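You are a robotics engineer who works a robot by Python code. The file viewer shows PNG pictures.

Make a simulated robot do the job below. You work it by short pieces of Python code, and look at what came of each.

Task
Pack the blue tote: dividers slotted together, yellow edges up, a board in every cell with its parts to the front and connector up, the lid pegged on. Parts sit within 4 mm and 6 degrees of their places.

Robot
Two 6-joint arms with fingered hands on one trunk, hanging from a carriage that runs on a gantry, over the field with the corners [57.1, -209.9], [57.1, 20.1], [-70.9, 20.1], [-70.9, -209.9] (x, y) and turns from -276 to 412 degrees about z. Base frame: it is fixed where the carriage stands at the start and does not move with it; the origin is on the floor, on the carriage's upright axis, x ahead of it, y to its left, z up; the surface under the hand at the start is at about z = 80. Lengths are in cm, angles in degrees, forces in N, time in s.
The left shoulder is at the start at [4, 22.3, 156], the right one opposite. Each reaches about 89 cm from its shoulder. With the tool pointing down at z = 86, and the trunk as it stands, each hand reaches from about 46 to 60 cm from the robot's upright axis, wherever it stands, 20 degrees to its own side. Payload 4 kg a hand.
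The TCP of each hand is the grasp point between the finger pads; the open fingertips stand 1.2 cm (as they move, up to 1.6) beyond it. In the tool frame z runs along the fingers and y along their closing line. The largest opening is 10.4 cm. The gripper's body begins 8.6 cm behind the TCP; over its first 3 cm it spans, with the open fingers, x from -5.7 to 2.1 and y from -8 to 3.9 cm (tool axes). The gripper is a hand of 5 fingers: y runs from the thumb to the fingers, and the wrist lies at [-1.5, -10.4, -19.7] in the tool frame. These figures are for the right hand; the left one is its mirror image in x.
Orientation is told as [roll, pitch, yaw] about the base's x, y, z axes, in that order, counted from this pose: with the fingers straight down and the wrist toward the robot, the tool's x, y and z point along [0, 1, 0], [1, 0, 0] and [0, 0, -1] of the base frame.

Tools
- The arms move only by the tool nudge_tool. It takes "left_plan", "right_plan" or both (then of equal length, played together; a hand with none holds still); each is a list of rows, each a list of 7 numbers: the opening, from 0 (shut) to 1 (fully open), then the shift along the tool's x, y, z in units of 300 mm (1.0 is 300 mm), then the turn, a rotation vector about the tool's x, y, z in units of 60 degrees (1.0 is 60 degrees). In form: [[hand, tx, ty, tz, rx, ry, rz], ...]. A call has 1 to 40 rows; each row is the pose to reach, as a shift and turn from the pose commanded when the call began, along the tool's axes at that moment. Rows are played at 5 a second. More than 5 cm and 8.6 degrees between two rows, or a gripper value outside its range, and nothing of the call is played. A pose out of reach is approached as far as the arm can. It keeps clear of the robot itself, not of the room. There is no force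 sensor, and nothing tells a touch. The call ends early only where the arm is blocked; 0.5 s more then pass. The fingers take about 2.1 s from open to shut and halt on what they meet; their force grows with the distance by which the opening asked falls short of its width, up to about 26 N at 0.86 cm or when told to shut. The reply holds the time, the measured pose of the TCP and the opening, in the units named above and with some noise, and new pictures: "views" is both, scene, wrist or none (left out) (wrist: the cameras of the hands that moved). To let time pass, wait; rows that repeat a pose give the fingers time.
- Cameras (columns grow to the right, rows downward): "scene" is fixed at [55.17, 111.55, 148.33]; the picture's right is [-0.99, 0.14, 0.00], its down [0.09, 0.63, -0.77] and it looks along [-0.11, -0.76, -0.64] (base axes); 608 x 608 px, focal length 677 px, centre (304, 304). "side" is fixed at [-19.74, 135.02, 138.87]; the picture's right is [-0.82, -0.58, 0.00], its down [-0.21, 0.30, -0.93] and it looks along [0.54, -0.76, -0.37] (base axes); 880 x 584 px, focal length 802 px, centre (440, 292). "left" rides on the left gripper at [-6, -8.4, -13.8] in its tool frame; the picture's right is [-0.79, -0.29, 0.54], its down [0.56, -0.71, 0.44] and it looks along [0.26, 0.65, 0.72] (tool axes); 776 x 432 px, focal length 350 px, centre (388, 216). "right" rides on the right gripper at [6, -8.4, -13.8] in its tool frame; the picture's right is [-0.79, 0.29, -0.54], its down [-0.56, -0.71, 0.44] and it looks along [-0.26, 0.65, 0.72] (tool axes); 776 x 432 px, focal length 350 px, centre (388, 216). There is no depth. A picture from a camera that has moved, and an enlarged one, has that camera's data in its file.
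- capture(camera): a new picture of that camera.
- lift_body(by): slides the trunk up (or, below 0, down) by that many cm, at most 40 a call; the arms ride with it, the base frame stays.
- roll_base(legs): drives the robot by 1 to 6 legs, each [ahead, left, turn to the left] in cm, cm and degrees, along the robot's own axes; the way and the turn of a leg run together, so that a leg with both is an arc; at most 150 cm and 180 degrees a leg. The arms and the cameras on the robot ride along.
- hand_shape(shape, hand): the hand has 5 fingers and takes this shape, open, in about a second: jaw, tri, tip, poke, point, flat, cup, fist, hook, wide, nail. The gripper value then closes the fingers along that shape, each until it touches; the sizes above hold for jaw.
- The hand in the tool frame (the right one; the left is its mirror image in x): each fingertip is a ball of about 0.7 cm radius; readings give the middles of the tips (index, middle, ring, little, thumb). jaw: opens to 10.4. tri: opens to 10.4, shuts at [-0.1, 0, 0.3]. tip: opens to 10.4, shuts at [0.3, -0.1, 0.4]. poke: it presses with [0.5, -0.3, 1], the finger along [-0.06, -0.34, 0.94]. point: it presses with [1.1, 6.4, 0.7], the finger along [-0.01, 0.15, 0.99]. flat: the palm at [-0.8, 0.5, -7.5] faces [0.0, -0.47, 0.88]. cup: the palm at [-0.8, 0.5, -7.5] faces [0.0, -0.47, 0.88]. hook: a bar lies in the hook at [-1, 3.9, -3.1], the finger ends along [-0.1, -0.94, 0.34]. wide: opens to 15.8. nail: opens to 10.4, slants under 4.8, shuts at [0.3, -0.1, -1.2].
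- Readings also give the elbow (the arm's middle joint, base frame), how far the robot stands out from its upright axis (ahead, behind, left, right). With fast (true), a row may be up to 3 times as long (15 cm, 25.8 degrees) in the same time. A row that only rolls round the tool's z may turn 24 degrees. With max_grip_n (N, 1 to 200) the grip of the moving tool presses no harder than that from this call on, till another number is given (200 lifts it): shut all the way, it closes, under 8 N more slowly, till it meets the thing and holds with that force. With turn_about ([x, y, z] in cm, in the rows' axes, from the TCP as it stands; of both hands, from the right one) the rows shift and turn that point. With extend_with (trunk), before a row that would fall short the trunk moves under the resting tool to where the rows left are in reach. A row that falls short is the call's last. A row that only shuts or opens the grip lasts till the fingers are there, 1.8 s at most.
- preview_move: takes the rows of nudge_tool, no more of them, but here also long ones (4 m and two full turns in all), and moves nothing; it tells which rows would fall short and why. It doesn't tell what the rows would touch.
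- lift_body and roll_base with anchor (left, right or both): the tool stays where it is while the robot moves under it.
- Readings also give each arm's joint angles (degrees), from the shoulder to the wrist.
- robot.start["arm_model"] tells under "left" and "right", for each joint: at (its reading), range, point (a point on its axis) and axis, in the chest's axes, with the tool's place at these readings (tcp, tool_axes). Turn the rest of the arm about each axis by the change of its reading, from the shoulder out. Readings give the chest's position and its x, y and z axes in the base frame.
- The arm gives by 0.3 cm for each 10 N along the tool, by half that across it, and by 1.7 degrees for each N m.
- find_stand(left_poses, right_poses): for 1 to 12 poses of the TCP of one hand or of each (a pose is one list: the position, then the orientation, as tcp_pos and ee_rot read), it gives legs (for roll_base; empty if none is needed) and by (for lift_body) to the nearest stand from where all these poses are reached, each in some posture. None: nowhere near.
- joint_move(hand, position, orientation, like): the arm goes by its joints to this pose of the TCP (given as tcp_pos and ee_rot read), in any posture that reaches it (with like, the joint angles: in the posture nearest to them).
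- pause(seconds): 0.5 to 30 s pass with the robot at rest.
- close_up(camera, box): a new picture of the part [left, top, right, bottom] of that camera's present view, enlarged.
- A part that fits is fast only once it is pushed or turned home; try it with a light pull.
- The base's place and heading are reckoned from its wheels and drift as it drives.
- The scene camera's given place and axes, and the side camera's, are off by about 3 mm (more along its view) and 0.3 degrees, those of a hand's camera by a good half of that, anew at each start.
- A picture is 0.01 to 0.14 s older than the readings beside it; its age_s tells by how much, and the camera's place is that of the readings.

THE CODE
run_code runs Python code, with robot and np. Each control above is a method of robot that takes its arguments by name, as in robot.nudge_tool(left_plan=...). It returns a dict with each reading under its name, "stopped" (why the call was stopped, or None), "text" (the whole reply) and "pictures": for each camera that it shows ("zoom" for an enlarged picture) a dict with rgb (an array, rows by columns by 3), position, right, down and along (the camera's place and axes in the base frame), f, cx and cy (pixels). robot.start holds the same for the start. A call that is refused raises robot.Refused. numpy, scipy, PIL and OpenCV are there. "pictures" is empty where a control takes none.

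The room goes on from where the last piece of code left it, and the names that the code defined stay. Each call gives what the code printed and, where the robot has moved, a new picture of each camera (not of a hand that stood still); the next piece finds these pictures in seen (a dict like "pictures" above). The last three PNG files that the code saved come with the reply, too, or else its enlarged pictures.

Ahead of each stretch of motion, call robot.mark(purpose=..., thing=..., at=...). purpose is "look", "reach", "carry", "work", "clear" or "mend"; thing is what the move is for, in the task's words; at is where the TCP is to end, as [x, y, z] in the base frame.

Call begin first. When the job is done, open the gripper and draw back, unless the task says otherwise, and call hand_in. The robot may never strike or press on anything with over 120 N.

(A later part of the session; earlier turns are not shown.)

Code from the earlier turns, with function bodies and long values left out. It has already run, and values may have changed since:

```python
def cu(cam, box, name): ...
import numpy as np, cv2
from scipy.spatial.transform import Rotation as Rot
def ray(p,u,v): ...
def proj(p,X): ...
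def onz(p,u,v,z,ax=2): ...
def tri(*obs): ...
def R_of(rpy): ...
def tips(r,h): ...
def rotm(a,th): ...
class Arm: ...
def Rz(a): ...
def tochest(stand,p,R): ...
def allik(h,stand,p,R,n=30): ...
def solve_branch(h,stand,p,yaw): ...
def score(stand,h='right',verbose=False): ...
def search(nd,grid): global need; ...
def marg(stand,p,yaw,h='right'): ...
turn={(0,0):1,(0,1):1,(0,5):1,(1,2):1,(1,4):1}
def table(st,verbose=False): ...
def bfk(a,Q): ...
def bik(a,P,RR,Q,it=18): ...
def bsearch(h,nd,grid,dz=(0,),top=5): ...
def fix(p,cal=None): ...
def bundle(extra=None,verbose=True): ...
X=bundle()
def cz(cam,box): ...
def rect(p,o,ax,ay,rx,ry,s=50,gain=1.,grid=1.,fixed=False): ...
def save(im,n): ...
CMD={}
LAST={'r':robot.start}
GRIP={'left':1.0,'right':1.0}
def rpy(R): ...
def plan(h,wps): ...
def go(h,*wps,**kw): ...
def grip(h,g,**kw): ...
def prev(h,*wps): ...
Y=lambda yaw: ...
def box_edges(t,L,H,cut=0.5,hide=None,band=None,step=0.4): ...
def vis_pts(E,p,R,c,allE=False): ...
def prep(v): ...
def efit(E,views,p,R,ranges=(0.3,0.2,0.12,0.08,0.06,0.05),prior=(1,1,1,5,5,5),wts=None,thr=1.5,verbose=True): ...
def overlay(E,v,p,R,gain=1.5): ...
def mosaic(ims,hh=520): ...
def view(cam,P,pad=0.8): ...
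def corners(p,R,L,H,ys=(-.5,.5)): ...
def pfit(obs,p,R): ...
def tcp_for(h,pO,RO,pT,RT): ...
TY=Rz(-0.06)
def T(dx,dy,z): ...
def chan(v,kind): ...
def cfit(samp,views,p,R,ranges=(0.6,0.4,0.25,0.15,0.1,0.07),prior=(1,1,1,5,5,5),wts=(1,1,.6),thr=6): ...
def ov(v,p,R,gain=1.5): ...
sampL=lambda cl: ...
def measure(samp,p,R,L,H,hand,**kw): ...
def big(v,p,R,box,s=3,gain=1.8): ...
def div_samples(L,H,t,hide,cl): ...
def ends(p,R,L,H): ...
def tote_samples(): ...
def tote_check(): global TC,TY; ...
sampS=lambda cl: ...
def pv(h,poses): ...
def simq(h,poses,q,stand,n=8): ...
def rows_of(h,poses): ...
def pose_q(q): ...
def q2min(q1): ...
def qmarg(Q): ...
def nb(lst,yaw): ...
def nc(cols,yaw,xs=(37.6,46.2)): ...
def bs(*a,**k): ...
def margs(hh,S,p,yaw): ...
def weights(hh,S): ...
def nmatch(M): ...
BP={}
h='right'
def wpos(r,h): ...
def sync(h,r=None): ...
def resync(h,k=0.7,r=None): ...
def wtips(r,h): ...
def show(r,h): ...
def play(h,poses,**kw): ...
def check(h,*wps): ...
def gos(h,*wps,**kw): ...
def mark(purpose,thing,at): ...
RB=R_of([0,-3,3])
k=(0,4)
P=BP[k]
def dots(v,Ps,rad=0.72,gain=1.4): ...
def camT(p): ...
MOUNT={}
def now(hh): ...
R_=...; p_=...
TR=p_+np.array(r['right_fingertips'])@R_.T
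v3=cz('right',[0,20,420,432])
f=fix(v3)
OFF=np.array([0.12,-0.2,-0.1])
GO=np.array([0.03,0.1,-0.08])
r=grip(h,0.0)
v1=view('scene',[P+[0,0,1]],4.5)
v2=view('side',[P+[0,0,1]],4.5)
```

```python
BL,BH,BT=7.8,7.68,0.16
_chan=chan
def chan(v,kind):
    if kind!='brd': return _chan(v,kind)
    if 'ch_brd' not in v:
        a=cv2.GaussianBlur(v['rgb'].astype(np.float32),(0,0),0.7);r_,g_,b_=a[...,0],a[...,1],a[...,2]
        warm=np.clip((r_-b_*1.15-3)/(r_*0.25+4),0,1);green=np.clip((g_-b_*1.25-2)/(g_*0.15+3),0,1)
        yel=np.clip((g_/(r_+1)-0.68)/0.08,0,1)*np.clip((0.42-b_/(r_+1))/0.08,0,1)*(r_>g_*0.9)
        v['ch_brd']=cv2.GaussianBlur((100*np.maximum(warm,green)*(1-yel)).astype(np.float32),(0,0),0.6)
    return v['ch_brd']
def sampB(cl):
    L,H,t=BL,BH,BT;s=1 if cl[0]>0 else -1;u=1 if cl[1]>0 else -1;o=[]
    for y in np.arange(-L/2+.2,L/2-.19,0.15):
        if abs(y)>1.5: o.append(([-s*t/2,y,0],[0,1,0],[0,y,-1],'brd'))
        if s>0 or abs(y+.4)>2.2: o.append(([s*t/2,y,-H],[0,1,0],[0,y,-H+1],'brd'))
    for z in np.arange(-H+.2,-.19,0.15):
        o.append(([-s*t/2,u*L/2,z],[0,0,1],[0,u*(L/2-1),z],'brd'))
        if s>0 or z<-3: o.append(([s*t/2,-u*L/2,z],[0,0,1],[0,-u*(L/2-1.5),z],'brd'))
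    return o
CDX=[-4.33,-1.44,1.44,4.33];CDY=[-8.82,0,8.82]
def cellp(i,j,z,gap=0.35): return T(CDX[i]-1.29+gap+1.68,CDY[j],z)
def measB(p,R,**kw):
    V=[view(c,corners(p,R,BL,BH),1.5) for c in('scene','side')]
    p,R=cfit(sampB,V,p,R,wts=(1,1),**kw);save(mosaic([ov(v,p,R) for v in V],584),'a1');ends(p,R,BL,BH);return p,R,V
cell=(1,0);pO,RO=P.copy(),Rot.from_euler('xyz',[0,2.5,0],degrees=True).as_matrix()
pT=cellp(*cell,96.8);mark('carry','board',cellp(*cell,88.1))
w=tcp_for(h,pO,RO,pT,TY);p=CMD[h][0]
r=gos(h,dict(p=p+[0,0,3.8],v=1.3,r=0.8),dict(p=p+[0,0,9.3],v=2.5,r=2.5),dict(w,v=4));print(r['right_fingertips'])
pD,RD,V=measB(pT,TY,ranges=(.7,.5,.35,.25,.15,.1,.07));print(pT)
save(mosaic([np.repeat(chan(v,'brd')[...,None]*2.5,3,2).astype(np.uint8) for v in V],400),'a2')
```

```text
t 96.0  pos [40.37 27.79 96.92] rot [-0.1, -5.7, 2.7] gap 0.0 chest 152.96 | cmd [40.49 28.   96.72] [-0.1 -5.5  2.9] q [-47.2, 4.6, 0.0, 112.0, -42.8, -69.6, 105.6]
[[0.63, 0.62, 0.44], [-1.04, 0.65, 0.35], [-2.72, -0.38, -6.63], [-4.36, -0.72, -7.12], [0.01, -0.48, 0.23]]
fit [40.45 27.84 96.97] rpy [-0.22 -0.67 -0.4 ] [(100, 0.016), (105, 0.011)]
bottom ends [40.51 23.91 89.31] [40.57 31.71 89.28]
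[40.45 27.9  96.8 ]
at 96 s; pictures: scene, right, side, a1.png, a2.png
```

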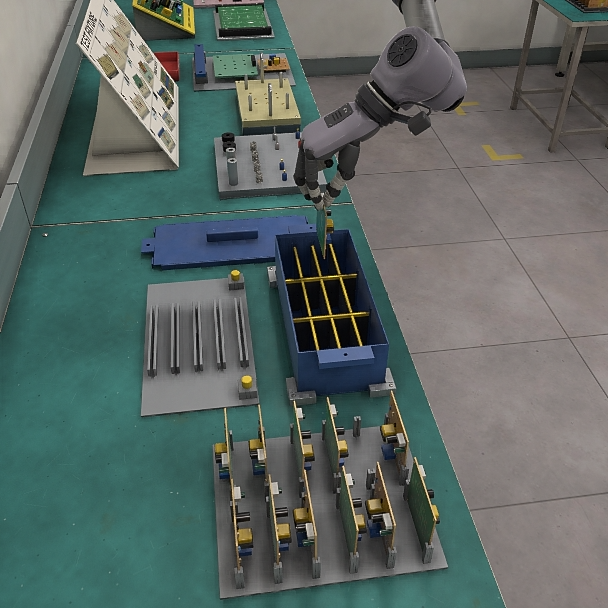

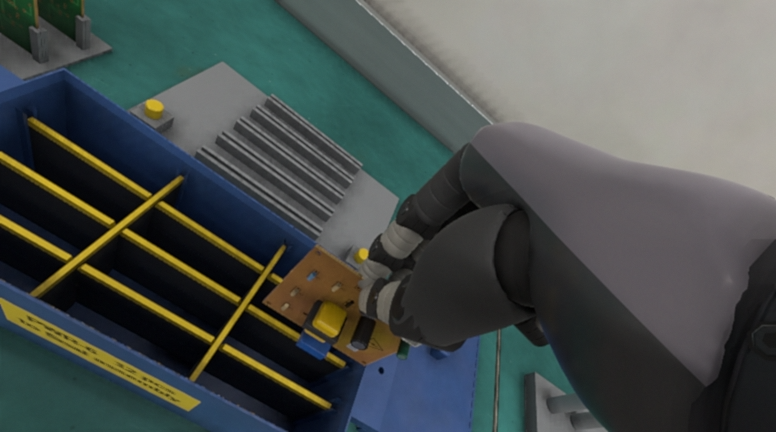

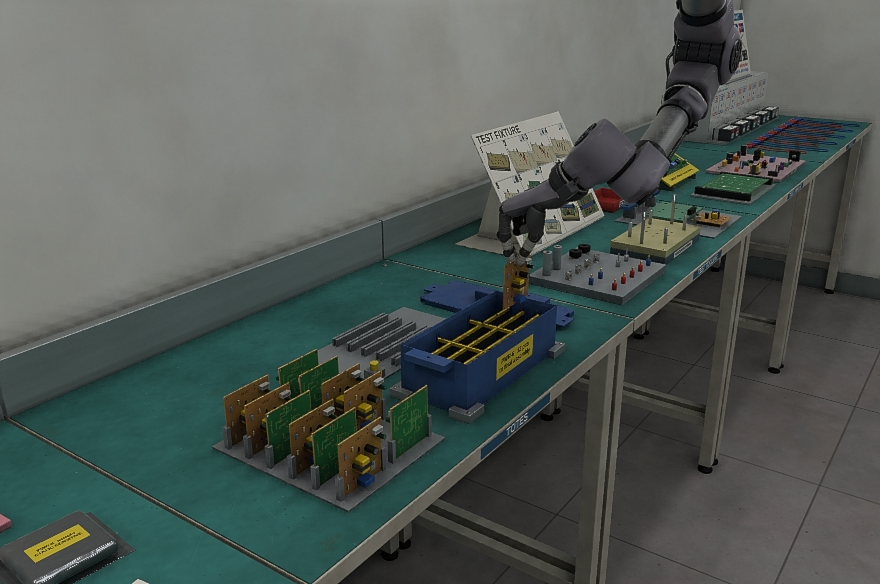

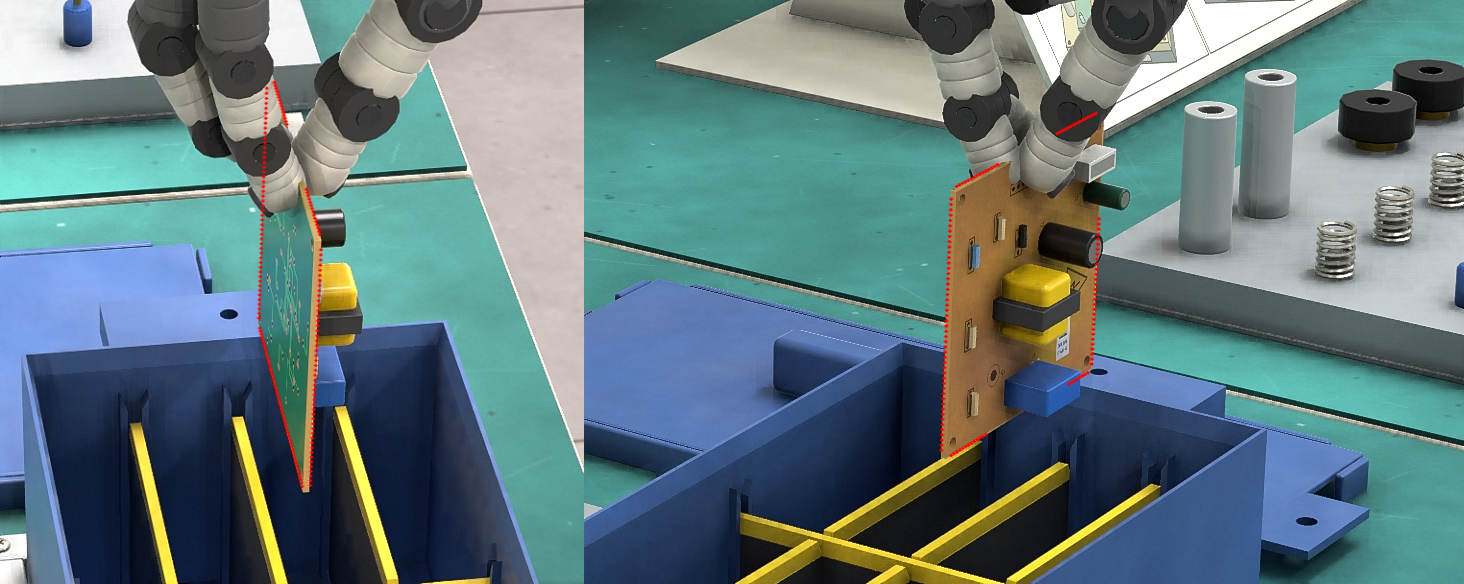

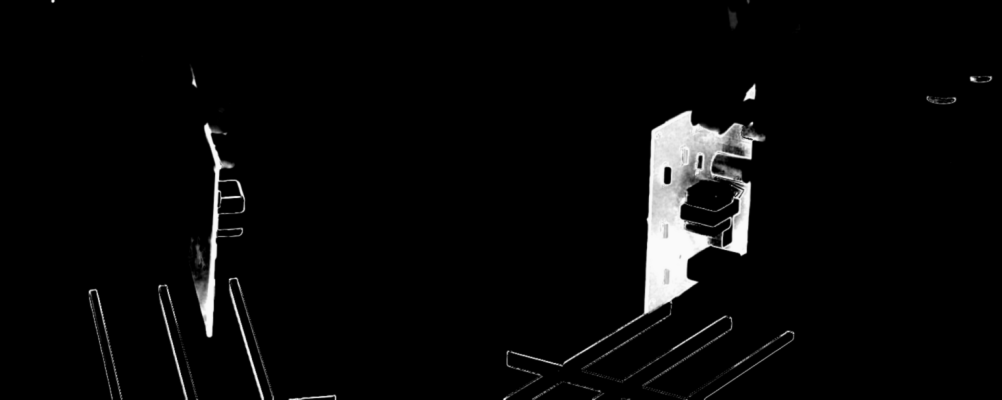

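```python
r=gos(h,dict(tcp_for(h,pD,RD,cellp(*cell,95.9),TY),v=0.8,r=0.3),dict(tcp_for(h,pD,RD,cellp(*cell,90),TY),v=1.4,r=0.6),dict(tcp_for(h,pD,RD,cellp(*cell,88.1),TY),v=0.8))
def cellview(P): 
    V=[view(c,[P+[0,0,-1]],5.5) for c in('scene','side')];return V
V1=cellview(cellp(*cell,88.0));save(mosaic([v['rgb'] for v in V1],584),'a1')
if abs(wpos(r,h)[2]-CMD[h][0][2])<0.35:
    mark('clear','board',CMD[h][0]+[0,0,4])
    r=grip(h,0.08)
    V2=cellview(cellp(*cell,88.0));save(mosaic([v['rgb'] for v in V2],584),'a2')
```

```text
t 98.5  pos [40.5  28.16 87.86] rot [0.0, -5.2, 3.1] gap 0.0 chest 152.97 | cmd [40.49 28.06 87.85] [ 0.1 -4.8  3.3] q [-39.8, 4.0, 0.0, 91.0, -47.3, -59.0, 115.3]
t 100.0  pos [40.5  28.13 87.84] rot [-0.1, -5.2, 3.1] gap 0.6 chest 152.96 | cmd [40.49 28.06 87.85] [ 0.1 -4.8  3.3] q [-39.8, 4.0, 0.0, 91.0, -47.3, -59.0, 115.3]
at 100 s; pictures: scene, right, side, a1.png, a2.png
```

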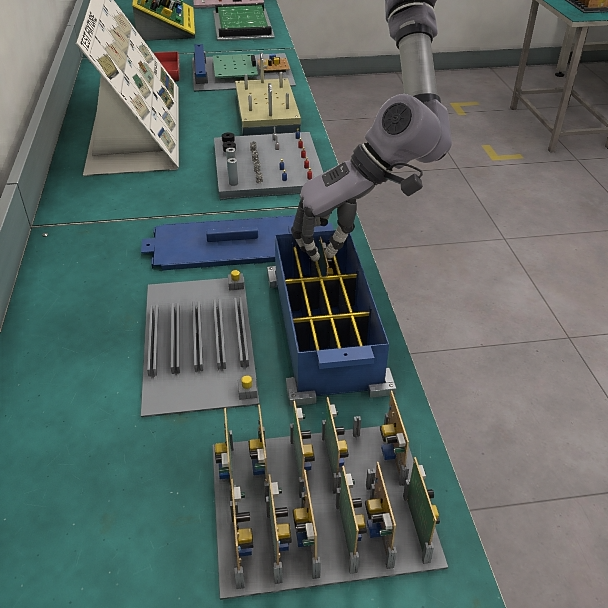

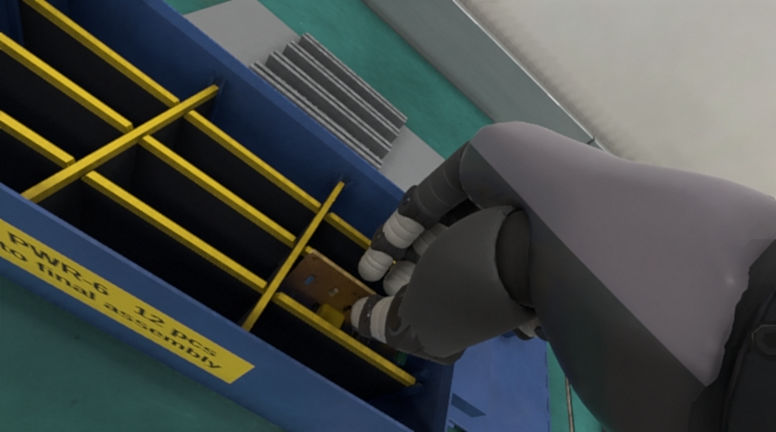

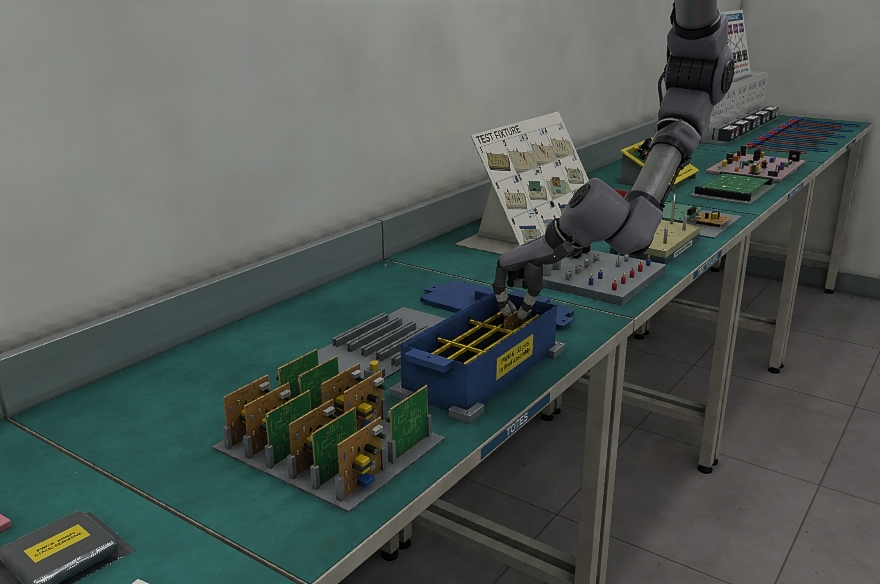

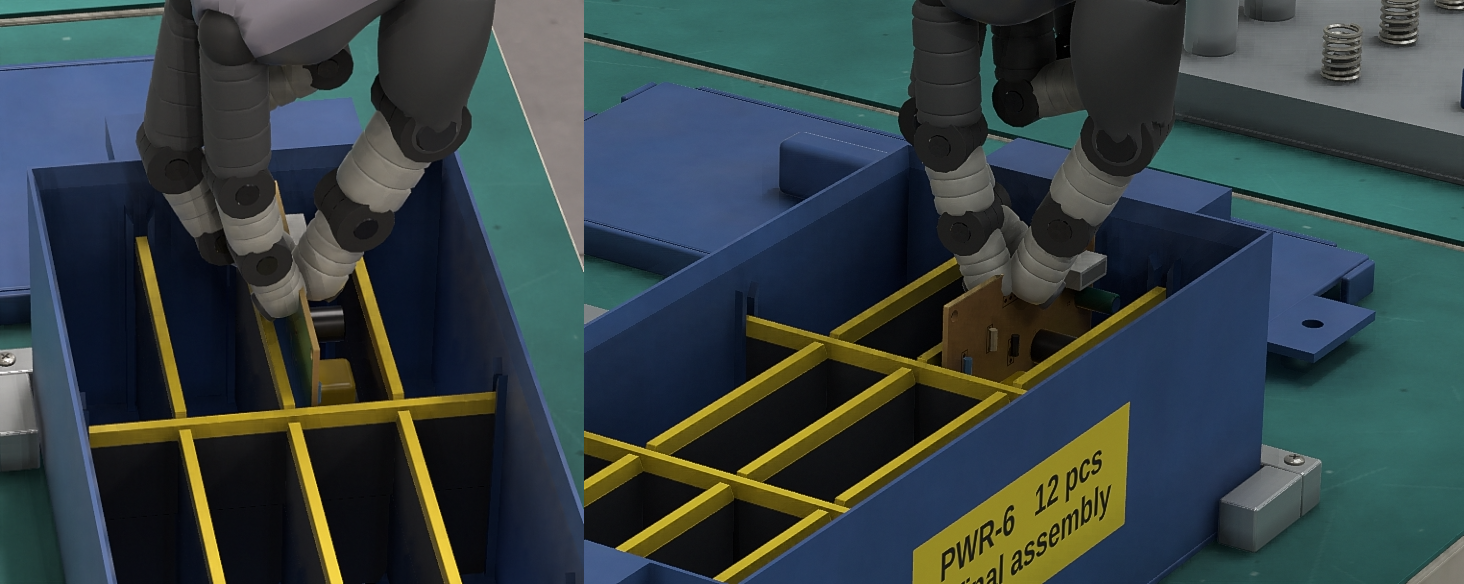

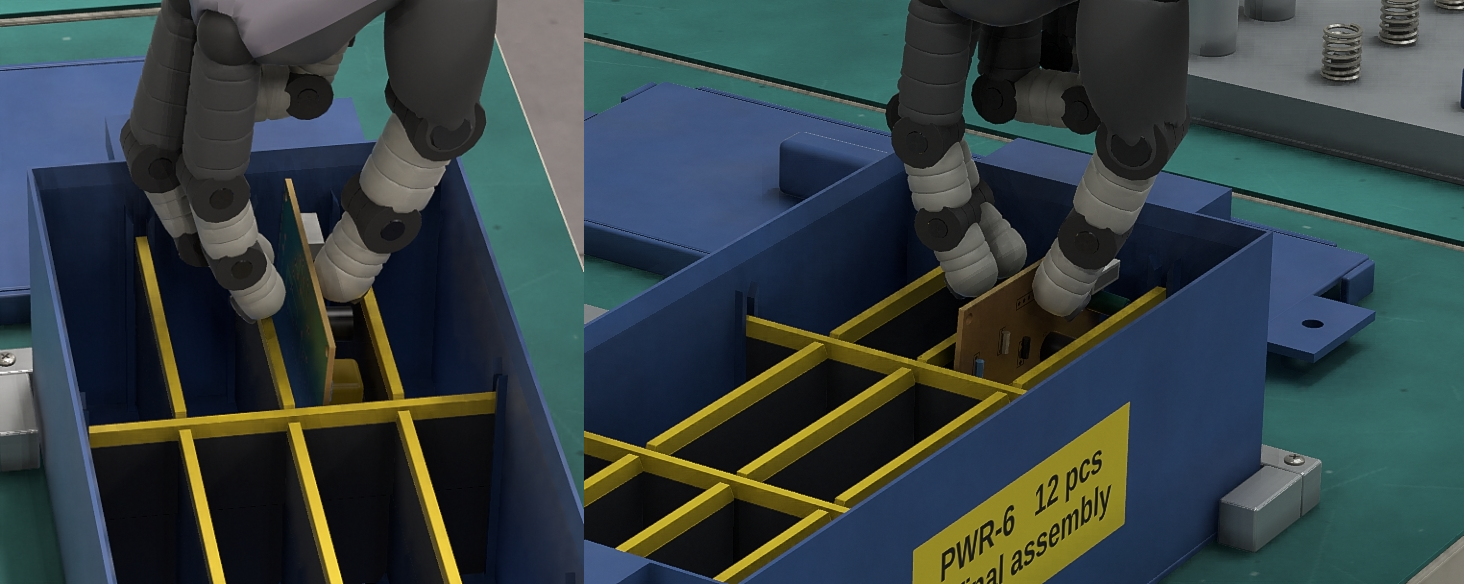

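```python
def to_board(k,turned=False):
    P=BP[k];p,R=CMD[h];mark('reach','board',P+GO)
    wp=[dict(p=p+[0,0,3.6],v=1.8,r=1.2),dict(p=P+GO+[0,0,3.8],R=RB,g=0.13,v=4,r=1.5),dict(p=P+GO+[0,0,1.7],v=1.5)]
    if turned: wp.insert(1,dict(p=(p+P)/2+[0,0,4.5],R=R_of([0,-4,93]),v=4,r=5))
    return gos(h,*wp)
k=(0,3);r=to_board(k)
V=cellview(cellp(*cell,88.0));save(np.clip(mosaic([v['rgb'] for v in V],584)*1.5,0,255).astype(np.uint8),'a1')
print(proj(fix(V[0]),[cellp(*cell,88.0)+[-.5,s*3.9,0] for s in(-1,1)]))
```

```text
t 103.3  pos [44.66 61.65 90.07] rot [-0.3, -2.8, 3.0] gap 1.08 chest 152.97 | cmd [44.63 61.82 89.78] [-0. -3.  3.] q [13.8, 5.5, 0.0, 52.3, -37.9, -66.5, 99.1]
[[298.73 184.92]
 [348.98 359.58]]
at 103 s; pictures: scene, right, side, a1.png
```

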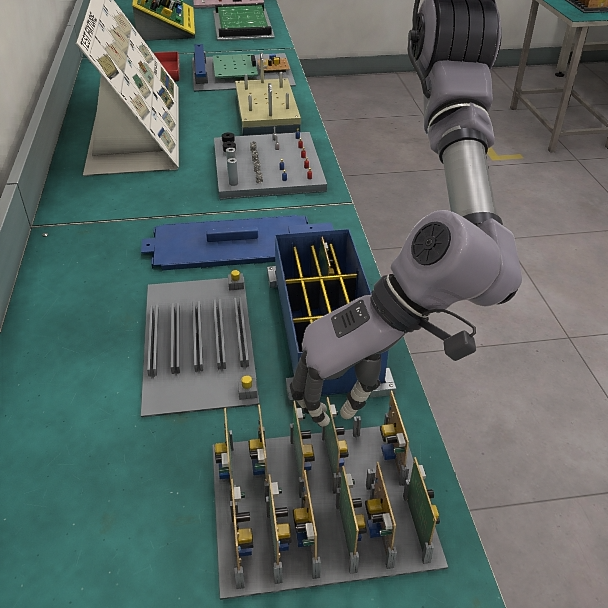

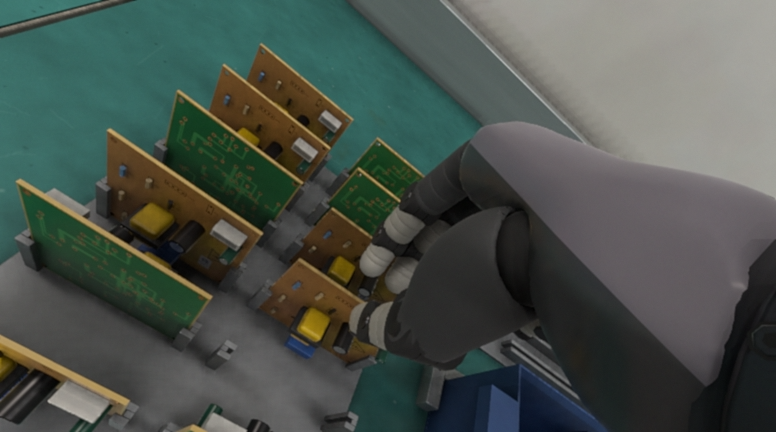

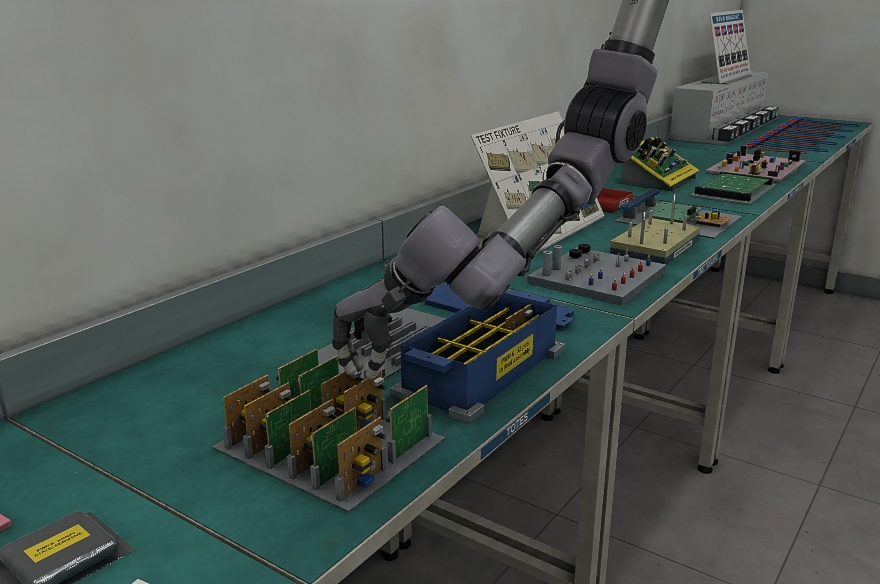

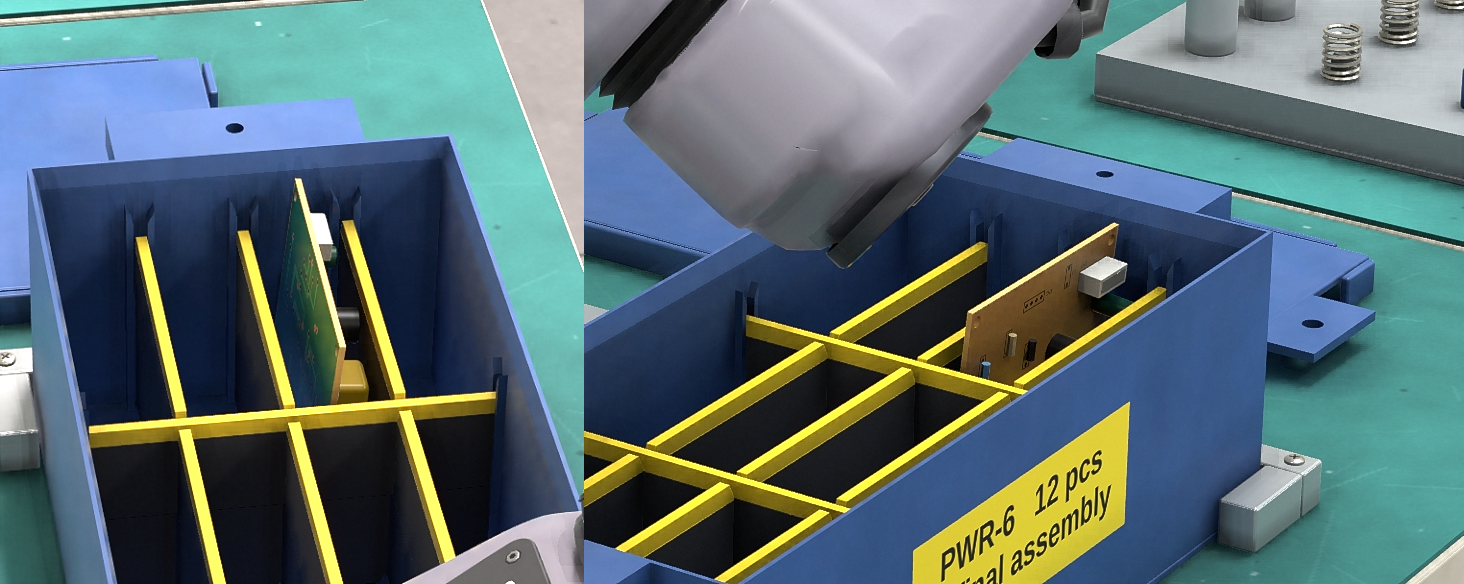

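```python
sc=608/584
A,e1=tri((fix(V[0]),298*sc,179*sc),(fix(V[1]),532,224));B,e2=tri((fix(V[0]),342*sc,347*sc),(fix(V[1]),385,311));print(A,e1,B,e2)
def sampTop(cl):
    L,t=BL,BT;s=1 if cl[0]>0 else -1;o=[]
    for y in np.arange(-L/2+.2,L/2-.19,0.15): o.append(([-s*t/2,y,0],[0,1,0],[0,y,-1],'brd'))
    for z in np.arange(-1.7,-.15,0.08):
        o.append(([-s*t/2,L/2,z],[0,0,1],[0,L/2-1,z],'brd'))
    if s<0:
        for z in np.arange(-.7,-.1,0.08): o.append(([s*t/2,-L/2,z],[0,0,1],[0,-L/2+1,z],'brd'))
    return o
pR,RR=cfit(sampTop,V,(A+B)/2,TY@Rot.from_euler('y',-4,degrees=True).as_matrix(),wts=(1,1),ranges=(.15,.1,.07));ends(pR,RR,BL,BH)
save(mosaic([big(V[0],pR,RR,(260,160,420,440),3),big(V[1],pR,RR,(350,200,570,400),4)],800),'a1')
```

```text
[39.66 24.11 88.  ] [0.0, 0.0] [39.8  31.93 88.05] [0.01, 0.01]
fit [39.7  28.04 88.06] rpy [ 0.36 -6.07 -0.59] [(69, 0.009), (78, 0.005)]
bottom ends [40.47 24.18 80.39] [40.54 31.98 80.44]
at 103 s; pictures: a1.png
```

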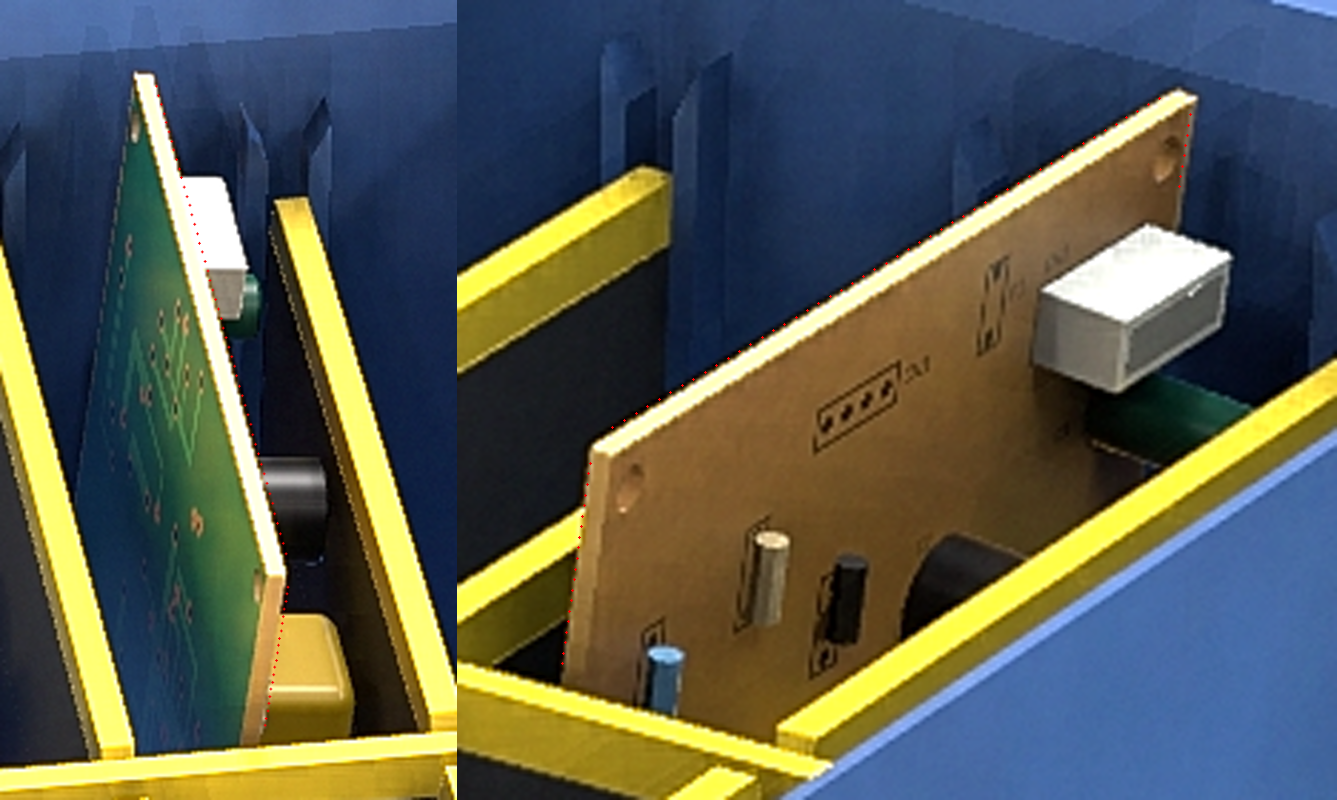

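```python
def cellp(i,j,z,fw=0.0): return T(CDX[i]+0.80-fw,CDY[j],z)
FW=0.22
def pick_carry(k,cell,lean=2.0):
    global pD,RD,V
    P=BP[k];tn=k in turn
    resync(h,0.6);go(h,dict(p=P+GO,R=RB,v=1.0));grip(h,0.0);resync(h,0.5)
    RO=Rot.from_euler('y',lean,degrees=True).as_matrix()@(Rz(180) if tn else np.eye(3))
    pT=cellp(*cell,96.7,0.05);mark('carry','board',cellp(*cell,88.1))
    w=tcp_for(h,P,RO,pT,TY);p=CMD[h][0]
    wp=[dict(p=p+[0,0,3.8],v=1.3,r=0.8),dict(p=p+[0,0,9.4],v=2.5,r=2.0 if not tn else 1.0),dict(w,v=4)]
    if tn: wp.insert(2,dict(p=(p+[0,0,9.4]+w['p'])/2+[0,0,0.3],R=R_of([0,-4,93]),v=4,r=5))
    gos(h,*wp)
    pD,RD,V=measB(pT,TY,ranges=(.7,.5,.35,.25,.15,.1,.07));print('target',pT)
cell=(3,0);pick_carry(k,cell)
```

```text
t 104.5  pos [44.64 61.93 87.93] rot [0.2, -3.0, 3.0] gap 1.08 chest 152.96 | cmd [44.63 61.82 88.08] [-0. -3.  3.] q [16.0, 5.3, 0.0, 44.8, -40.0, -62.0, 103.1]
t 105.4  pos [44.63 61.92 87.92] rot [0.2, -3.0, 3.0] gap 0.0 chest 152.96 | cmd [44.63 61.82 88.08] [-0. -3.  3.] q [16.0, 5.3, 0.0, 44.8, -40.0, -62.0, 103.1]
t 109.1  pos [46.09 27.8  96.45] rot [0.0, -5.2, 2.6] gap 0.0 chest 152.96 | cmd [46.27 28.05 96.54] [-0.1 -5.   2.9] q [-48.1, 17.3, 0.0, 110.1, -32.5, -70.2, 111.2]
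fit [46.03 27.78 96.8 ] rpy [-1.32 -0.63 -0.6 ] [(82, 0.016), (109, 0.008)]
bottom ends [46.07 23.7  89.21] [46.15 31.5  89.03]
target [46.23 27.89 96.7 ]
at 109 s; pictures: scene, right, side, a1.png
```

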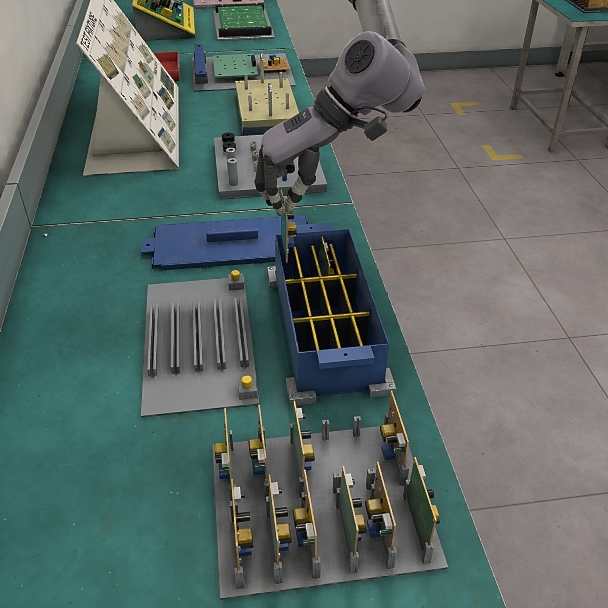

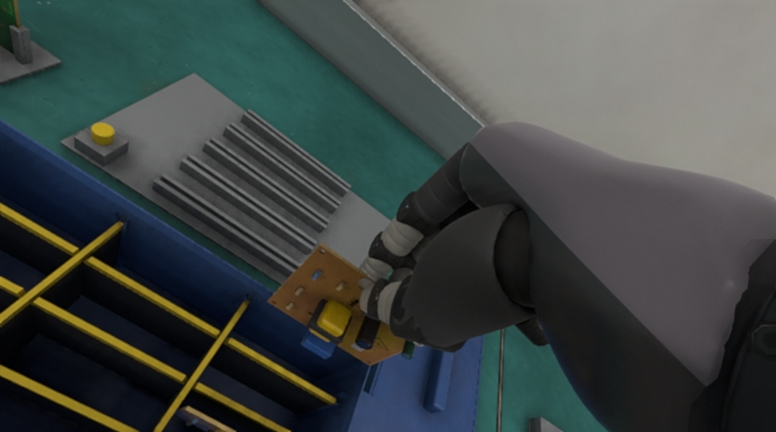

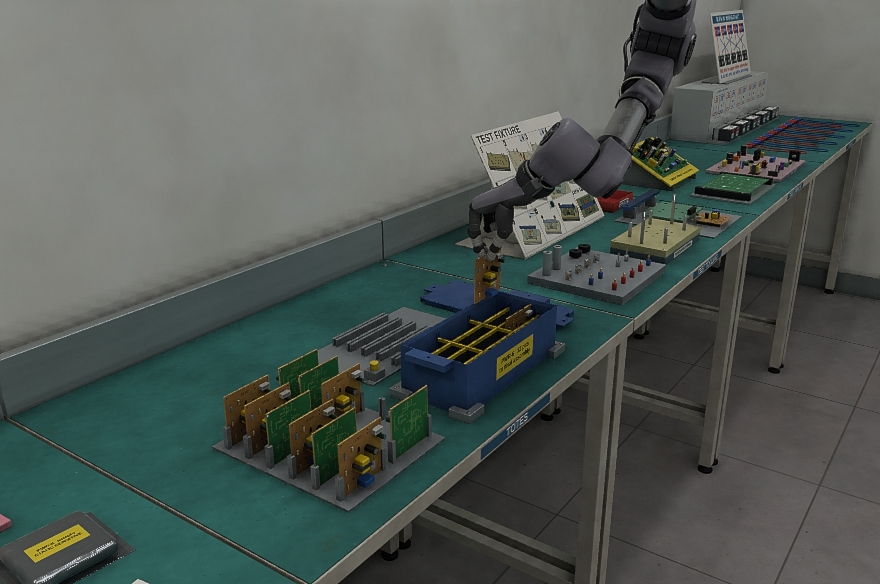

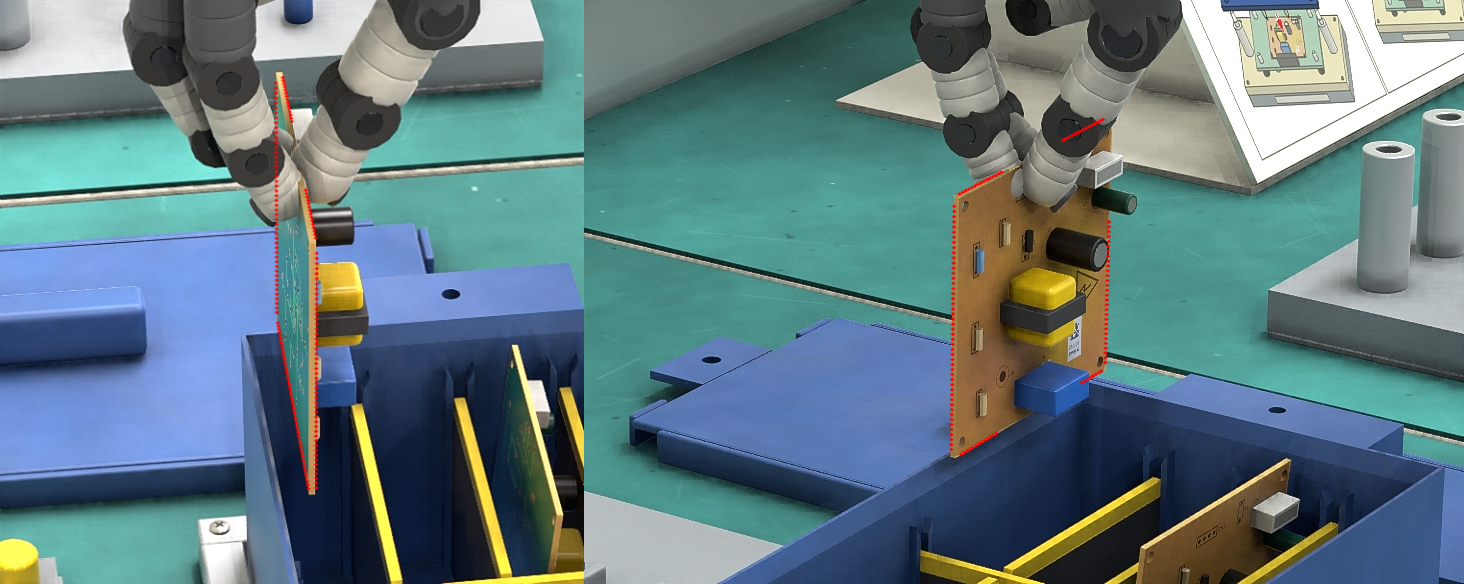

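```python
def tcp_m(h,pO,RO,pT,RT,k=0.7):
    dR=RT@RO.T;p,R=CMD[h];p=p+k*(wpos(LAST['r'],h)-p);return dict(p=np.array(pT)+dR@(p-pO),R=dR@R)
def sampMid(zvis):
    def f(cl):
        L,t=BL,BT;s=1 if cl[0]>0 else -1;o=[]
        for y in np.arange(-L/2+.2,L/2-.19,0.12):
            if abs(y)>1.4: o.append(([-s*t/2,y,0],[0,1,0],[0,y,-1],'brd'))
        for z in np.arange(-zvis,-.15,0.08): o.append(([-s*t/2,L/2,z],[0,0,1],[0,L/2-1,z],'brd'))
        if s<0:
            for z in list(np.arange(-.7,-.1,0.08))+list(np.arange(-zvis,-3,.1)): o.append(([s*t/2,-L/2,z],[0,0,1],[0,-L/2+1,z],'brd'))
        return o
    return f
def measMid(p,R,name='a2',prior=(1,1,1,.6,1.5,1)):
    V=[view(c,[p+[0,0,-2]],5.5) for c in('scene','side')]
    p,R=cfit(sampMid(p[2]-86.6),V,p,R,wts=(1,1),ranges=(.35,.25,.15,.1,.07),prior=prior);save(mosaic([ov(v,p,R) for v in V],584),name);ends(p,R,BL,BH);return p,R,V
def lower(cell,z=91.3):
    global pD,RD,V
    pT=cellp(*cell,z,0.1)
    gos(h,dict(tcp_m(h,pD,RD,cellp(*cell,96.15,0.08),TY),v=0.6,r=0.25),dict(tcp_m(h,pD,RD,pT,TY),v=1.3))
    pD,RD,V=measMid(pT,TY);print('target',pT)
lower(cell)
```

```text
t 110.8  pos [46.04 27.94 90.95] rot [1.4, -4.6, 3.4] gap 0.0 chest 152.96 | cmd [46.3  28.   90.98] [ 1.3 -4.5  3.4] q [-43.7, 14.5, 0.0, 97.2, -36.6, -60.3, 115.3]
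fit [46.12 27.77 91.18] rpy [ 1.58 -0.33 -0.4 ] [(89, 0.009), (96, 0.012)]
bottom ends [46.14 24.08 83.4 ] [46.19 31.88 83.61]
target [46.18 27.89 91.3 ]
at 111 s; pictures: scene, right, side, a2.png
```

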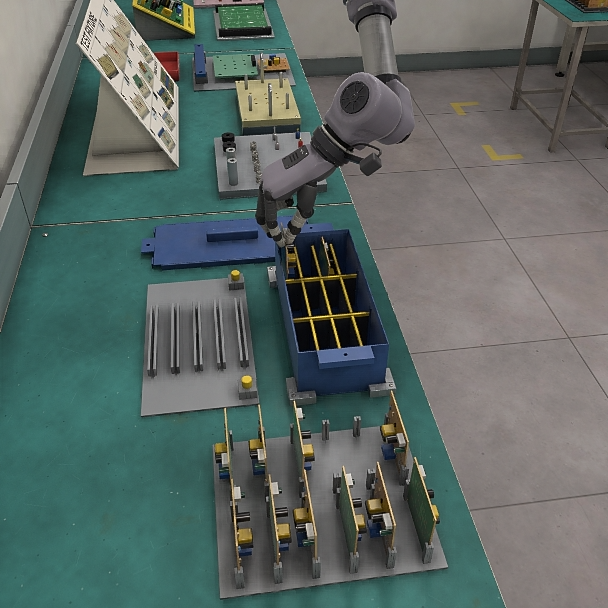

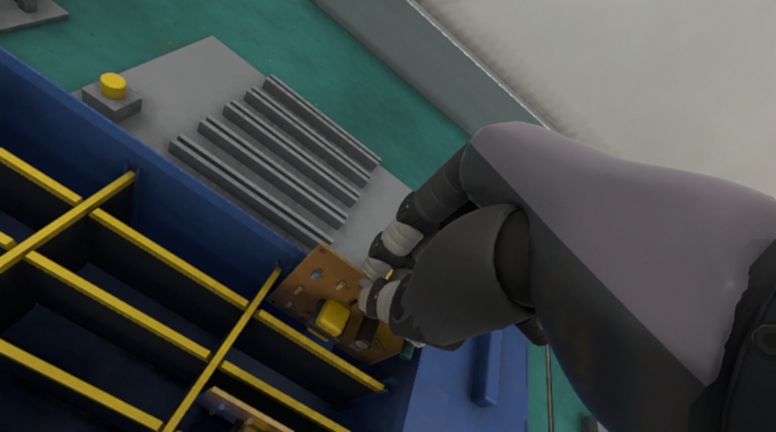

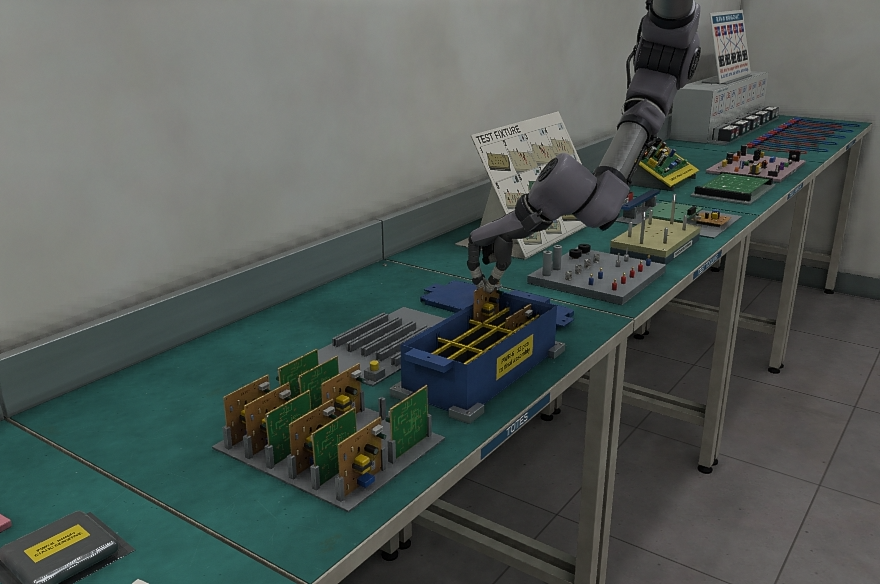

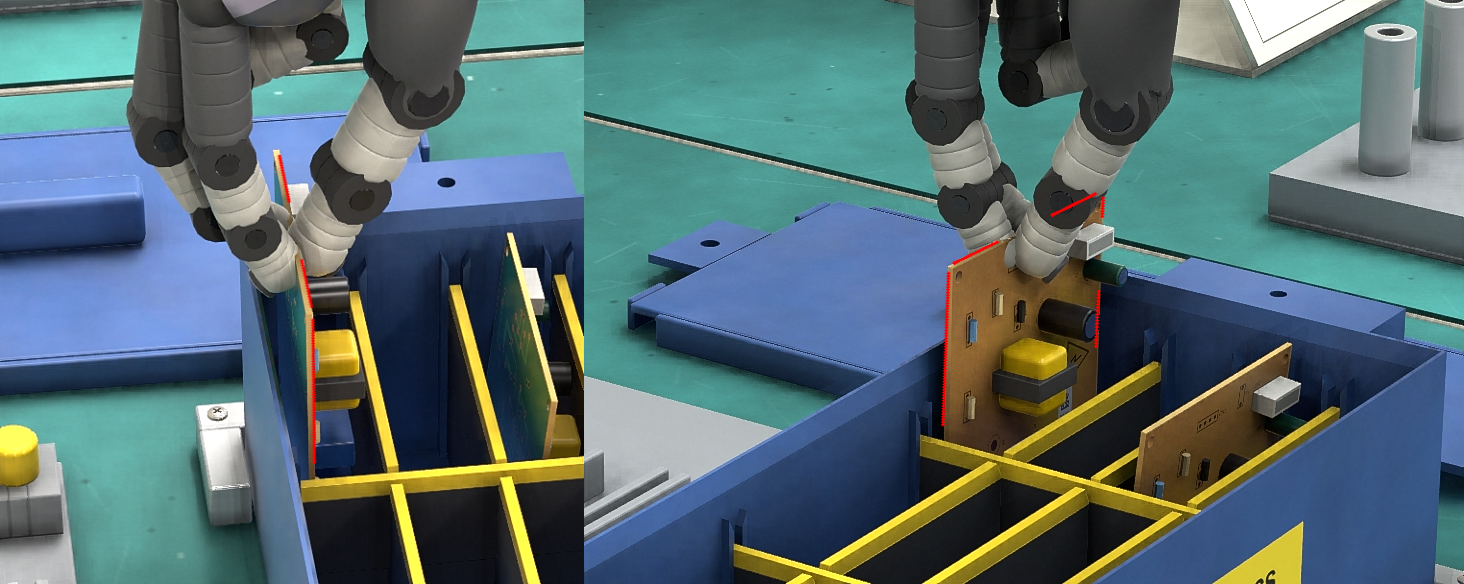

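```python
def finish(cell,ztop,g=0.07,fw=None):
    r=gos(h,dict(tcp_for(h,pD,RD,cellp(*cell,ztop,FW if fw is None else fw),TY),v=0.6))
    if abs(wpos(r,h)[2]-CMD[h][0][2])>0.35: raise RuntimeError('held up')
    mark('clear','board',CMD[h][0]+[0,0,3.6]);grip(h,g)
    V=cellview(cellp(*cell,88.0));save(np.clip(mosaic([v['rgb'] for v in V],584)*1.4,0,255).astype(np.uint8),'a3')
finish(cell,89.95)
def rest(cell,name='a1'):
    P=cellp(*cell,88.03,0.75);V=cellview(P)
    pR,RR=cfit(sampTop,V,P,TY@Rot.from_euler('y',-4,degrees=True).as_matrix(),wts=(1,1),ranges=(.4,.25,.15,.1,.07),prior=(1,1,.3,1,3,2));ends(pR,RR,BL,BH)
    print('cell',cell,'top rel. to centred upright',pR-cellp(*cell,88.01))
    save(mosaic([ov(v,pR,RR) for v in V],584),name);return pR,RR
pR,RR=rest(cell)
```

```text
t 112.0  pos [46.12 28.08 89.74] rot [-0.1, -4.4, 3.5] gap 0.0 chest 152.96 | cmd [46.24 28.12 89.74] [-0.2 -4.   3.8] q [-41.6, 14.1, 0.0, 94.4, -36.1, -60.2, 114.0]
t 113.5  pos [46.1  28.07 89.73] rot [0.0, -4.4, 3.6] gap 0.87 chest 152.96 | cmd [46.24 28.12 89.74] [-0.2 -4.   3.8] q [-41.6, 14.1, 0.0, 94.4, -36.2, -60.1, 114.0]
fit [45.31 27.83 87.98] rpy [-0.   -9.81  0.3 ] [(56, 0.014), (78, 0.005)]
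bottom ends [46.64 23.94 80.41] [46.6  31.74 80.41]
cell (3, 0) top rel. to centred upright [-0.97 -0.06 -0.03]
at 113 s; pictures: scene, right, side, a3.png, a1.png
```

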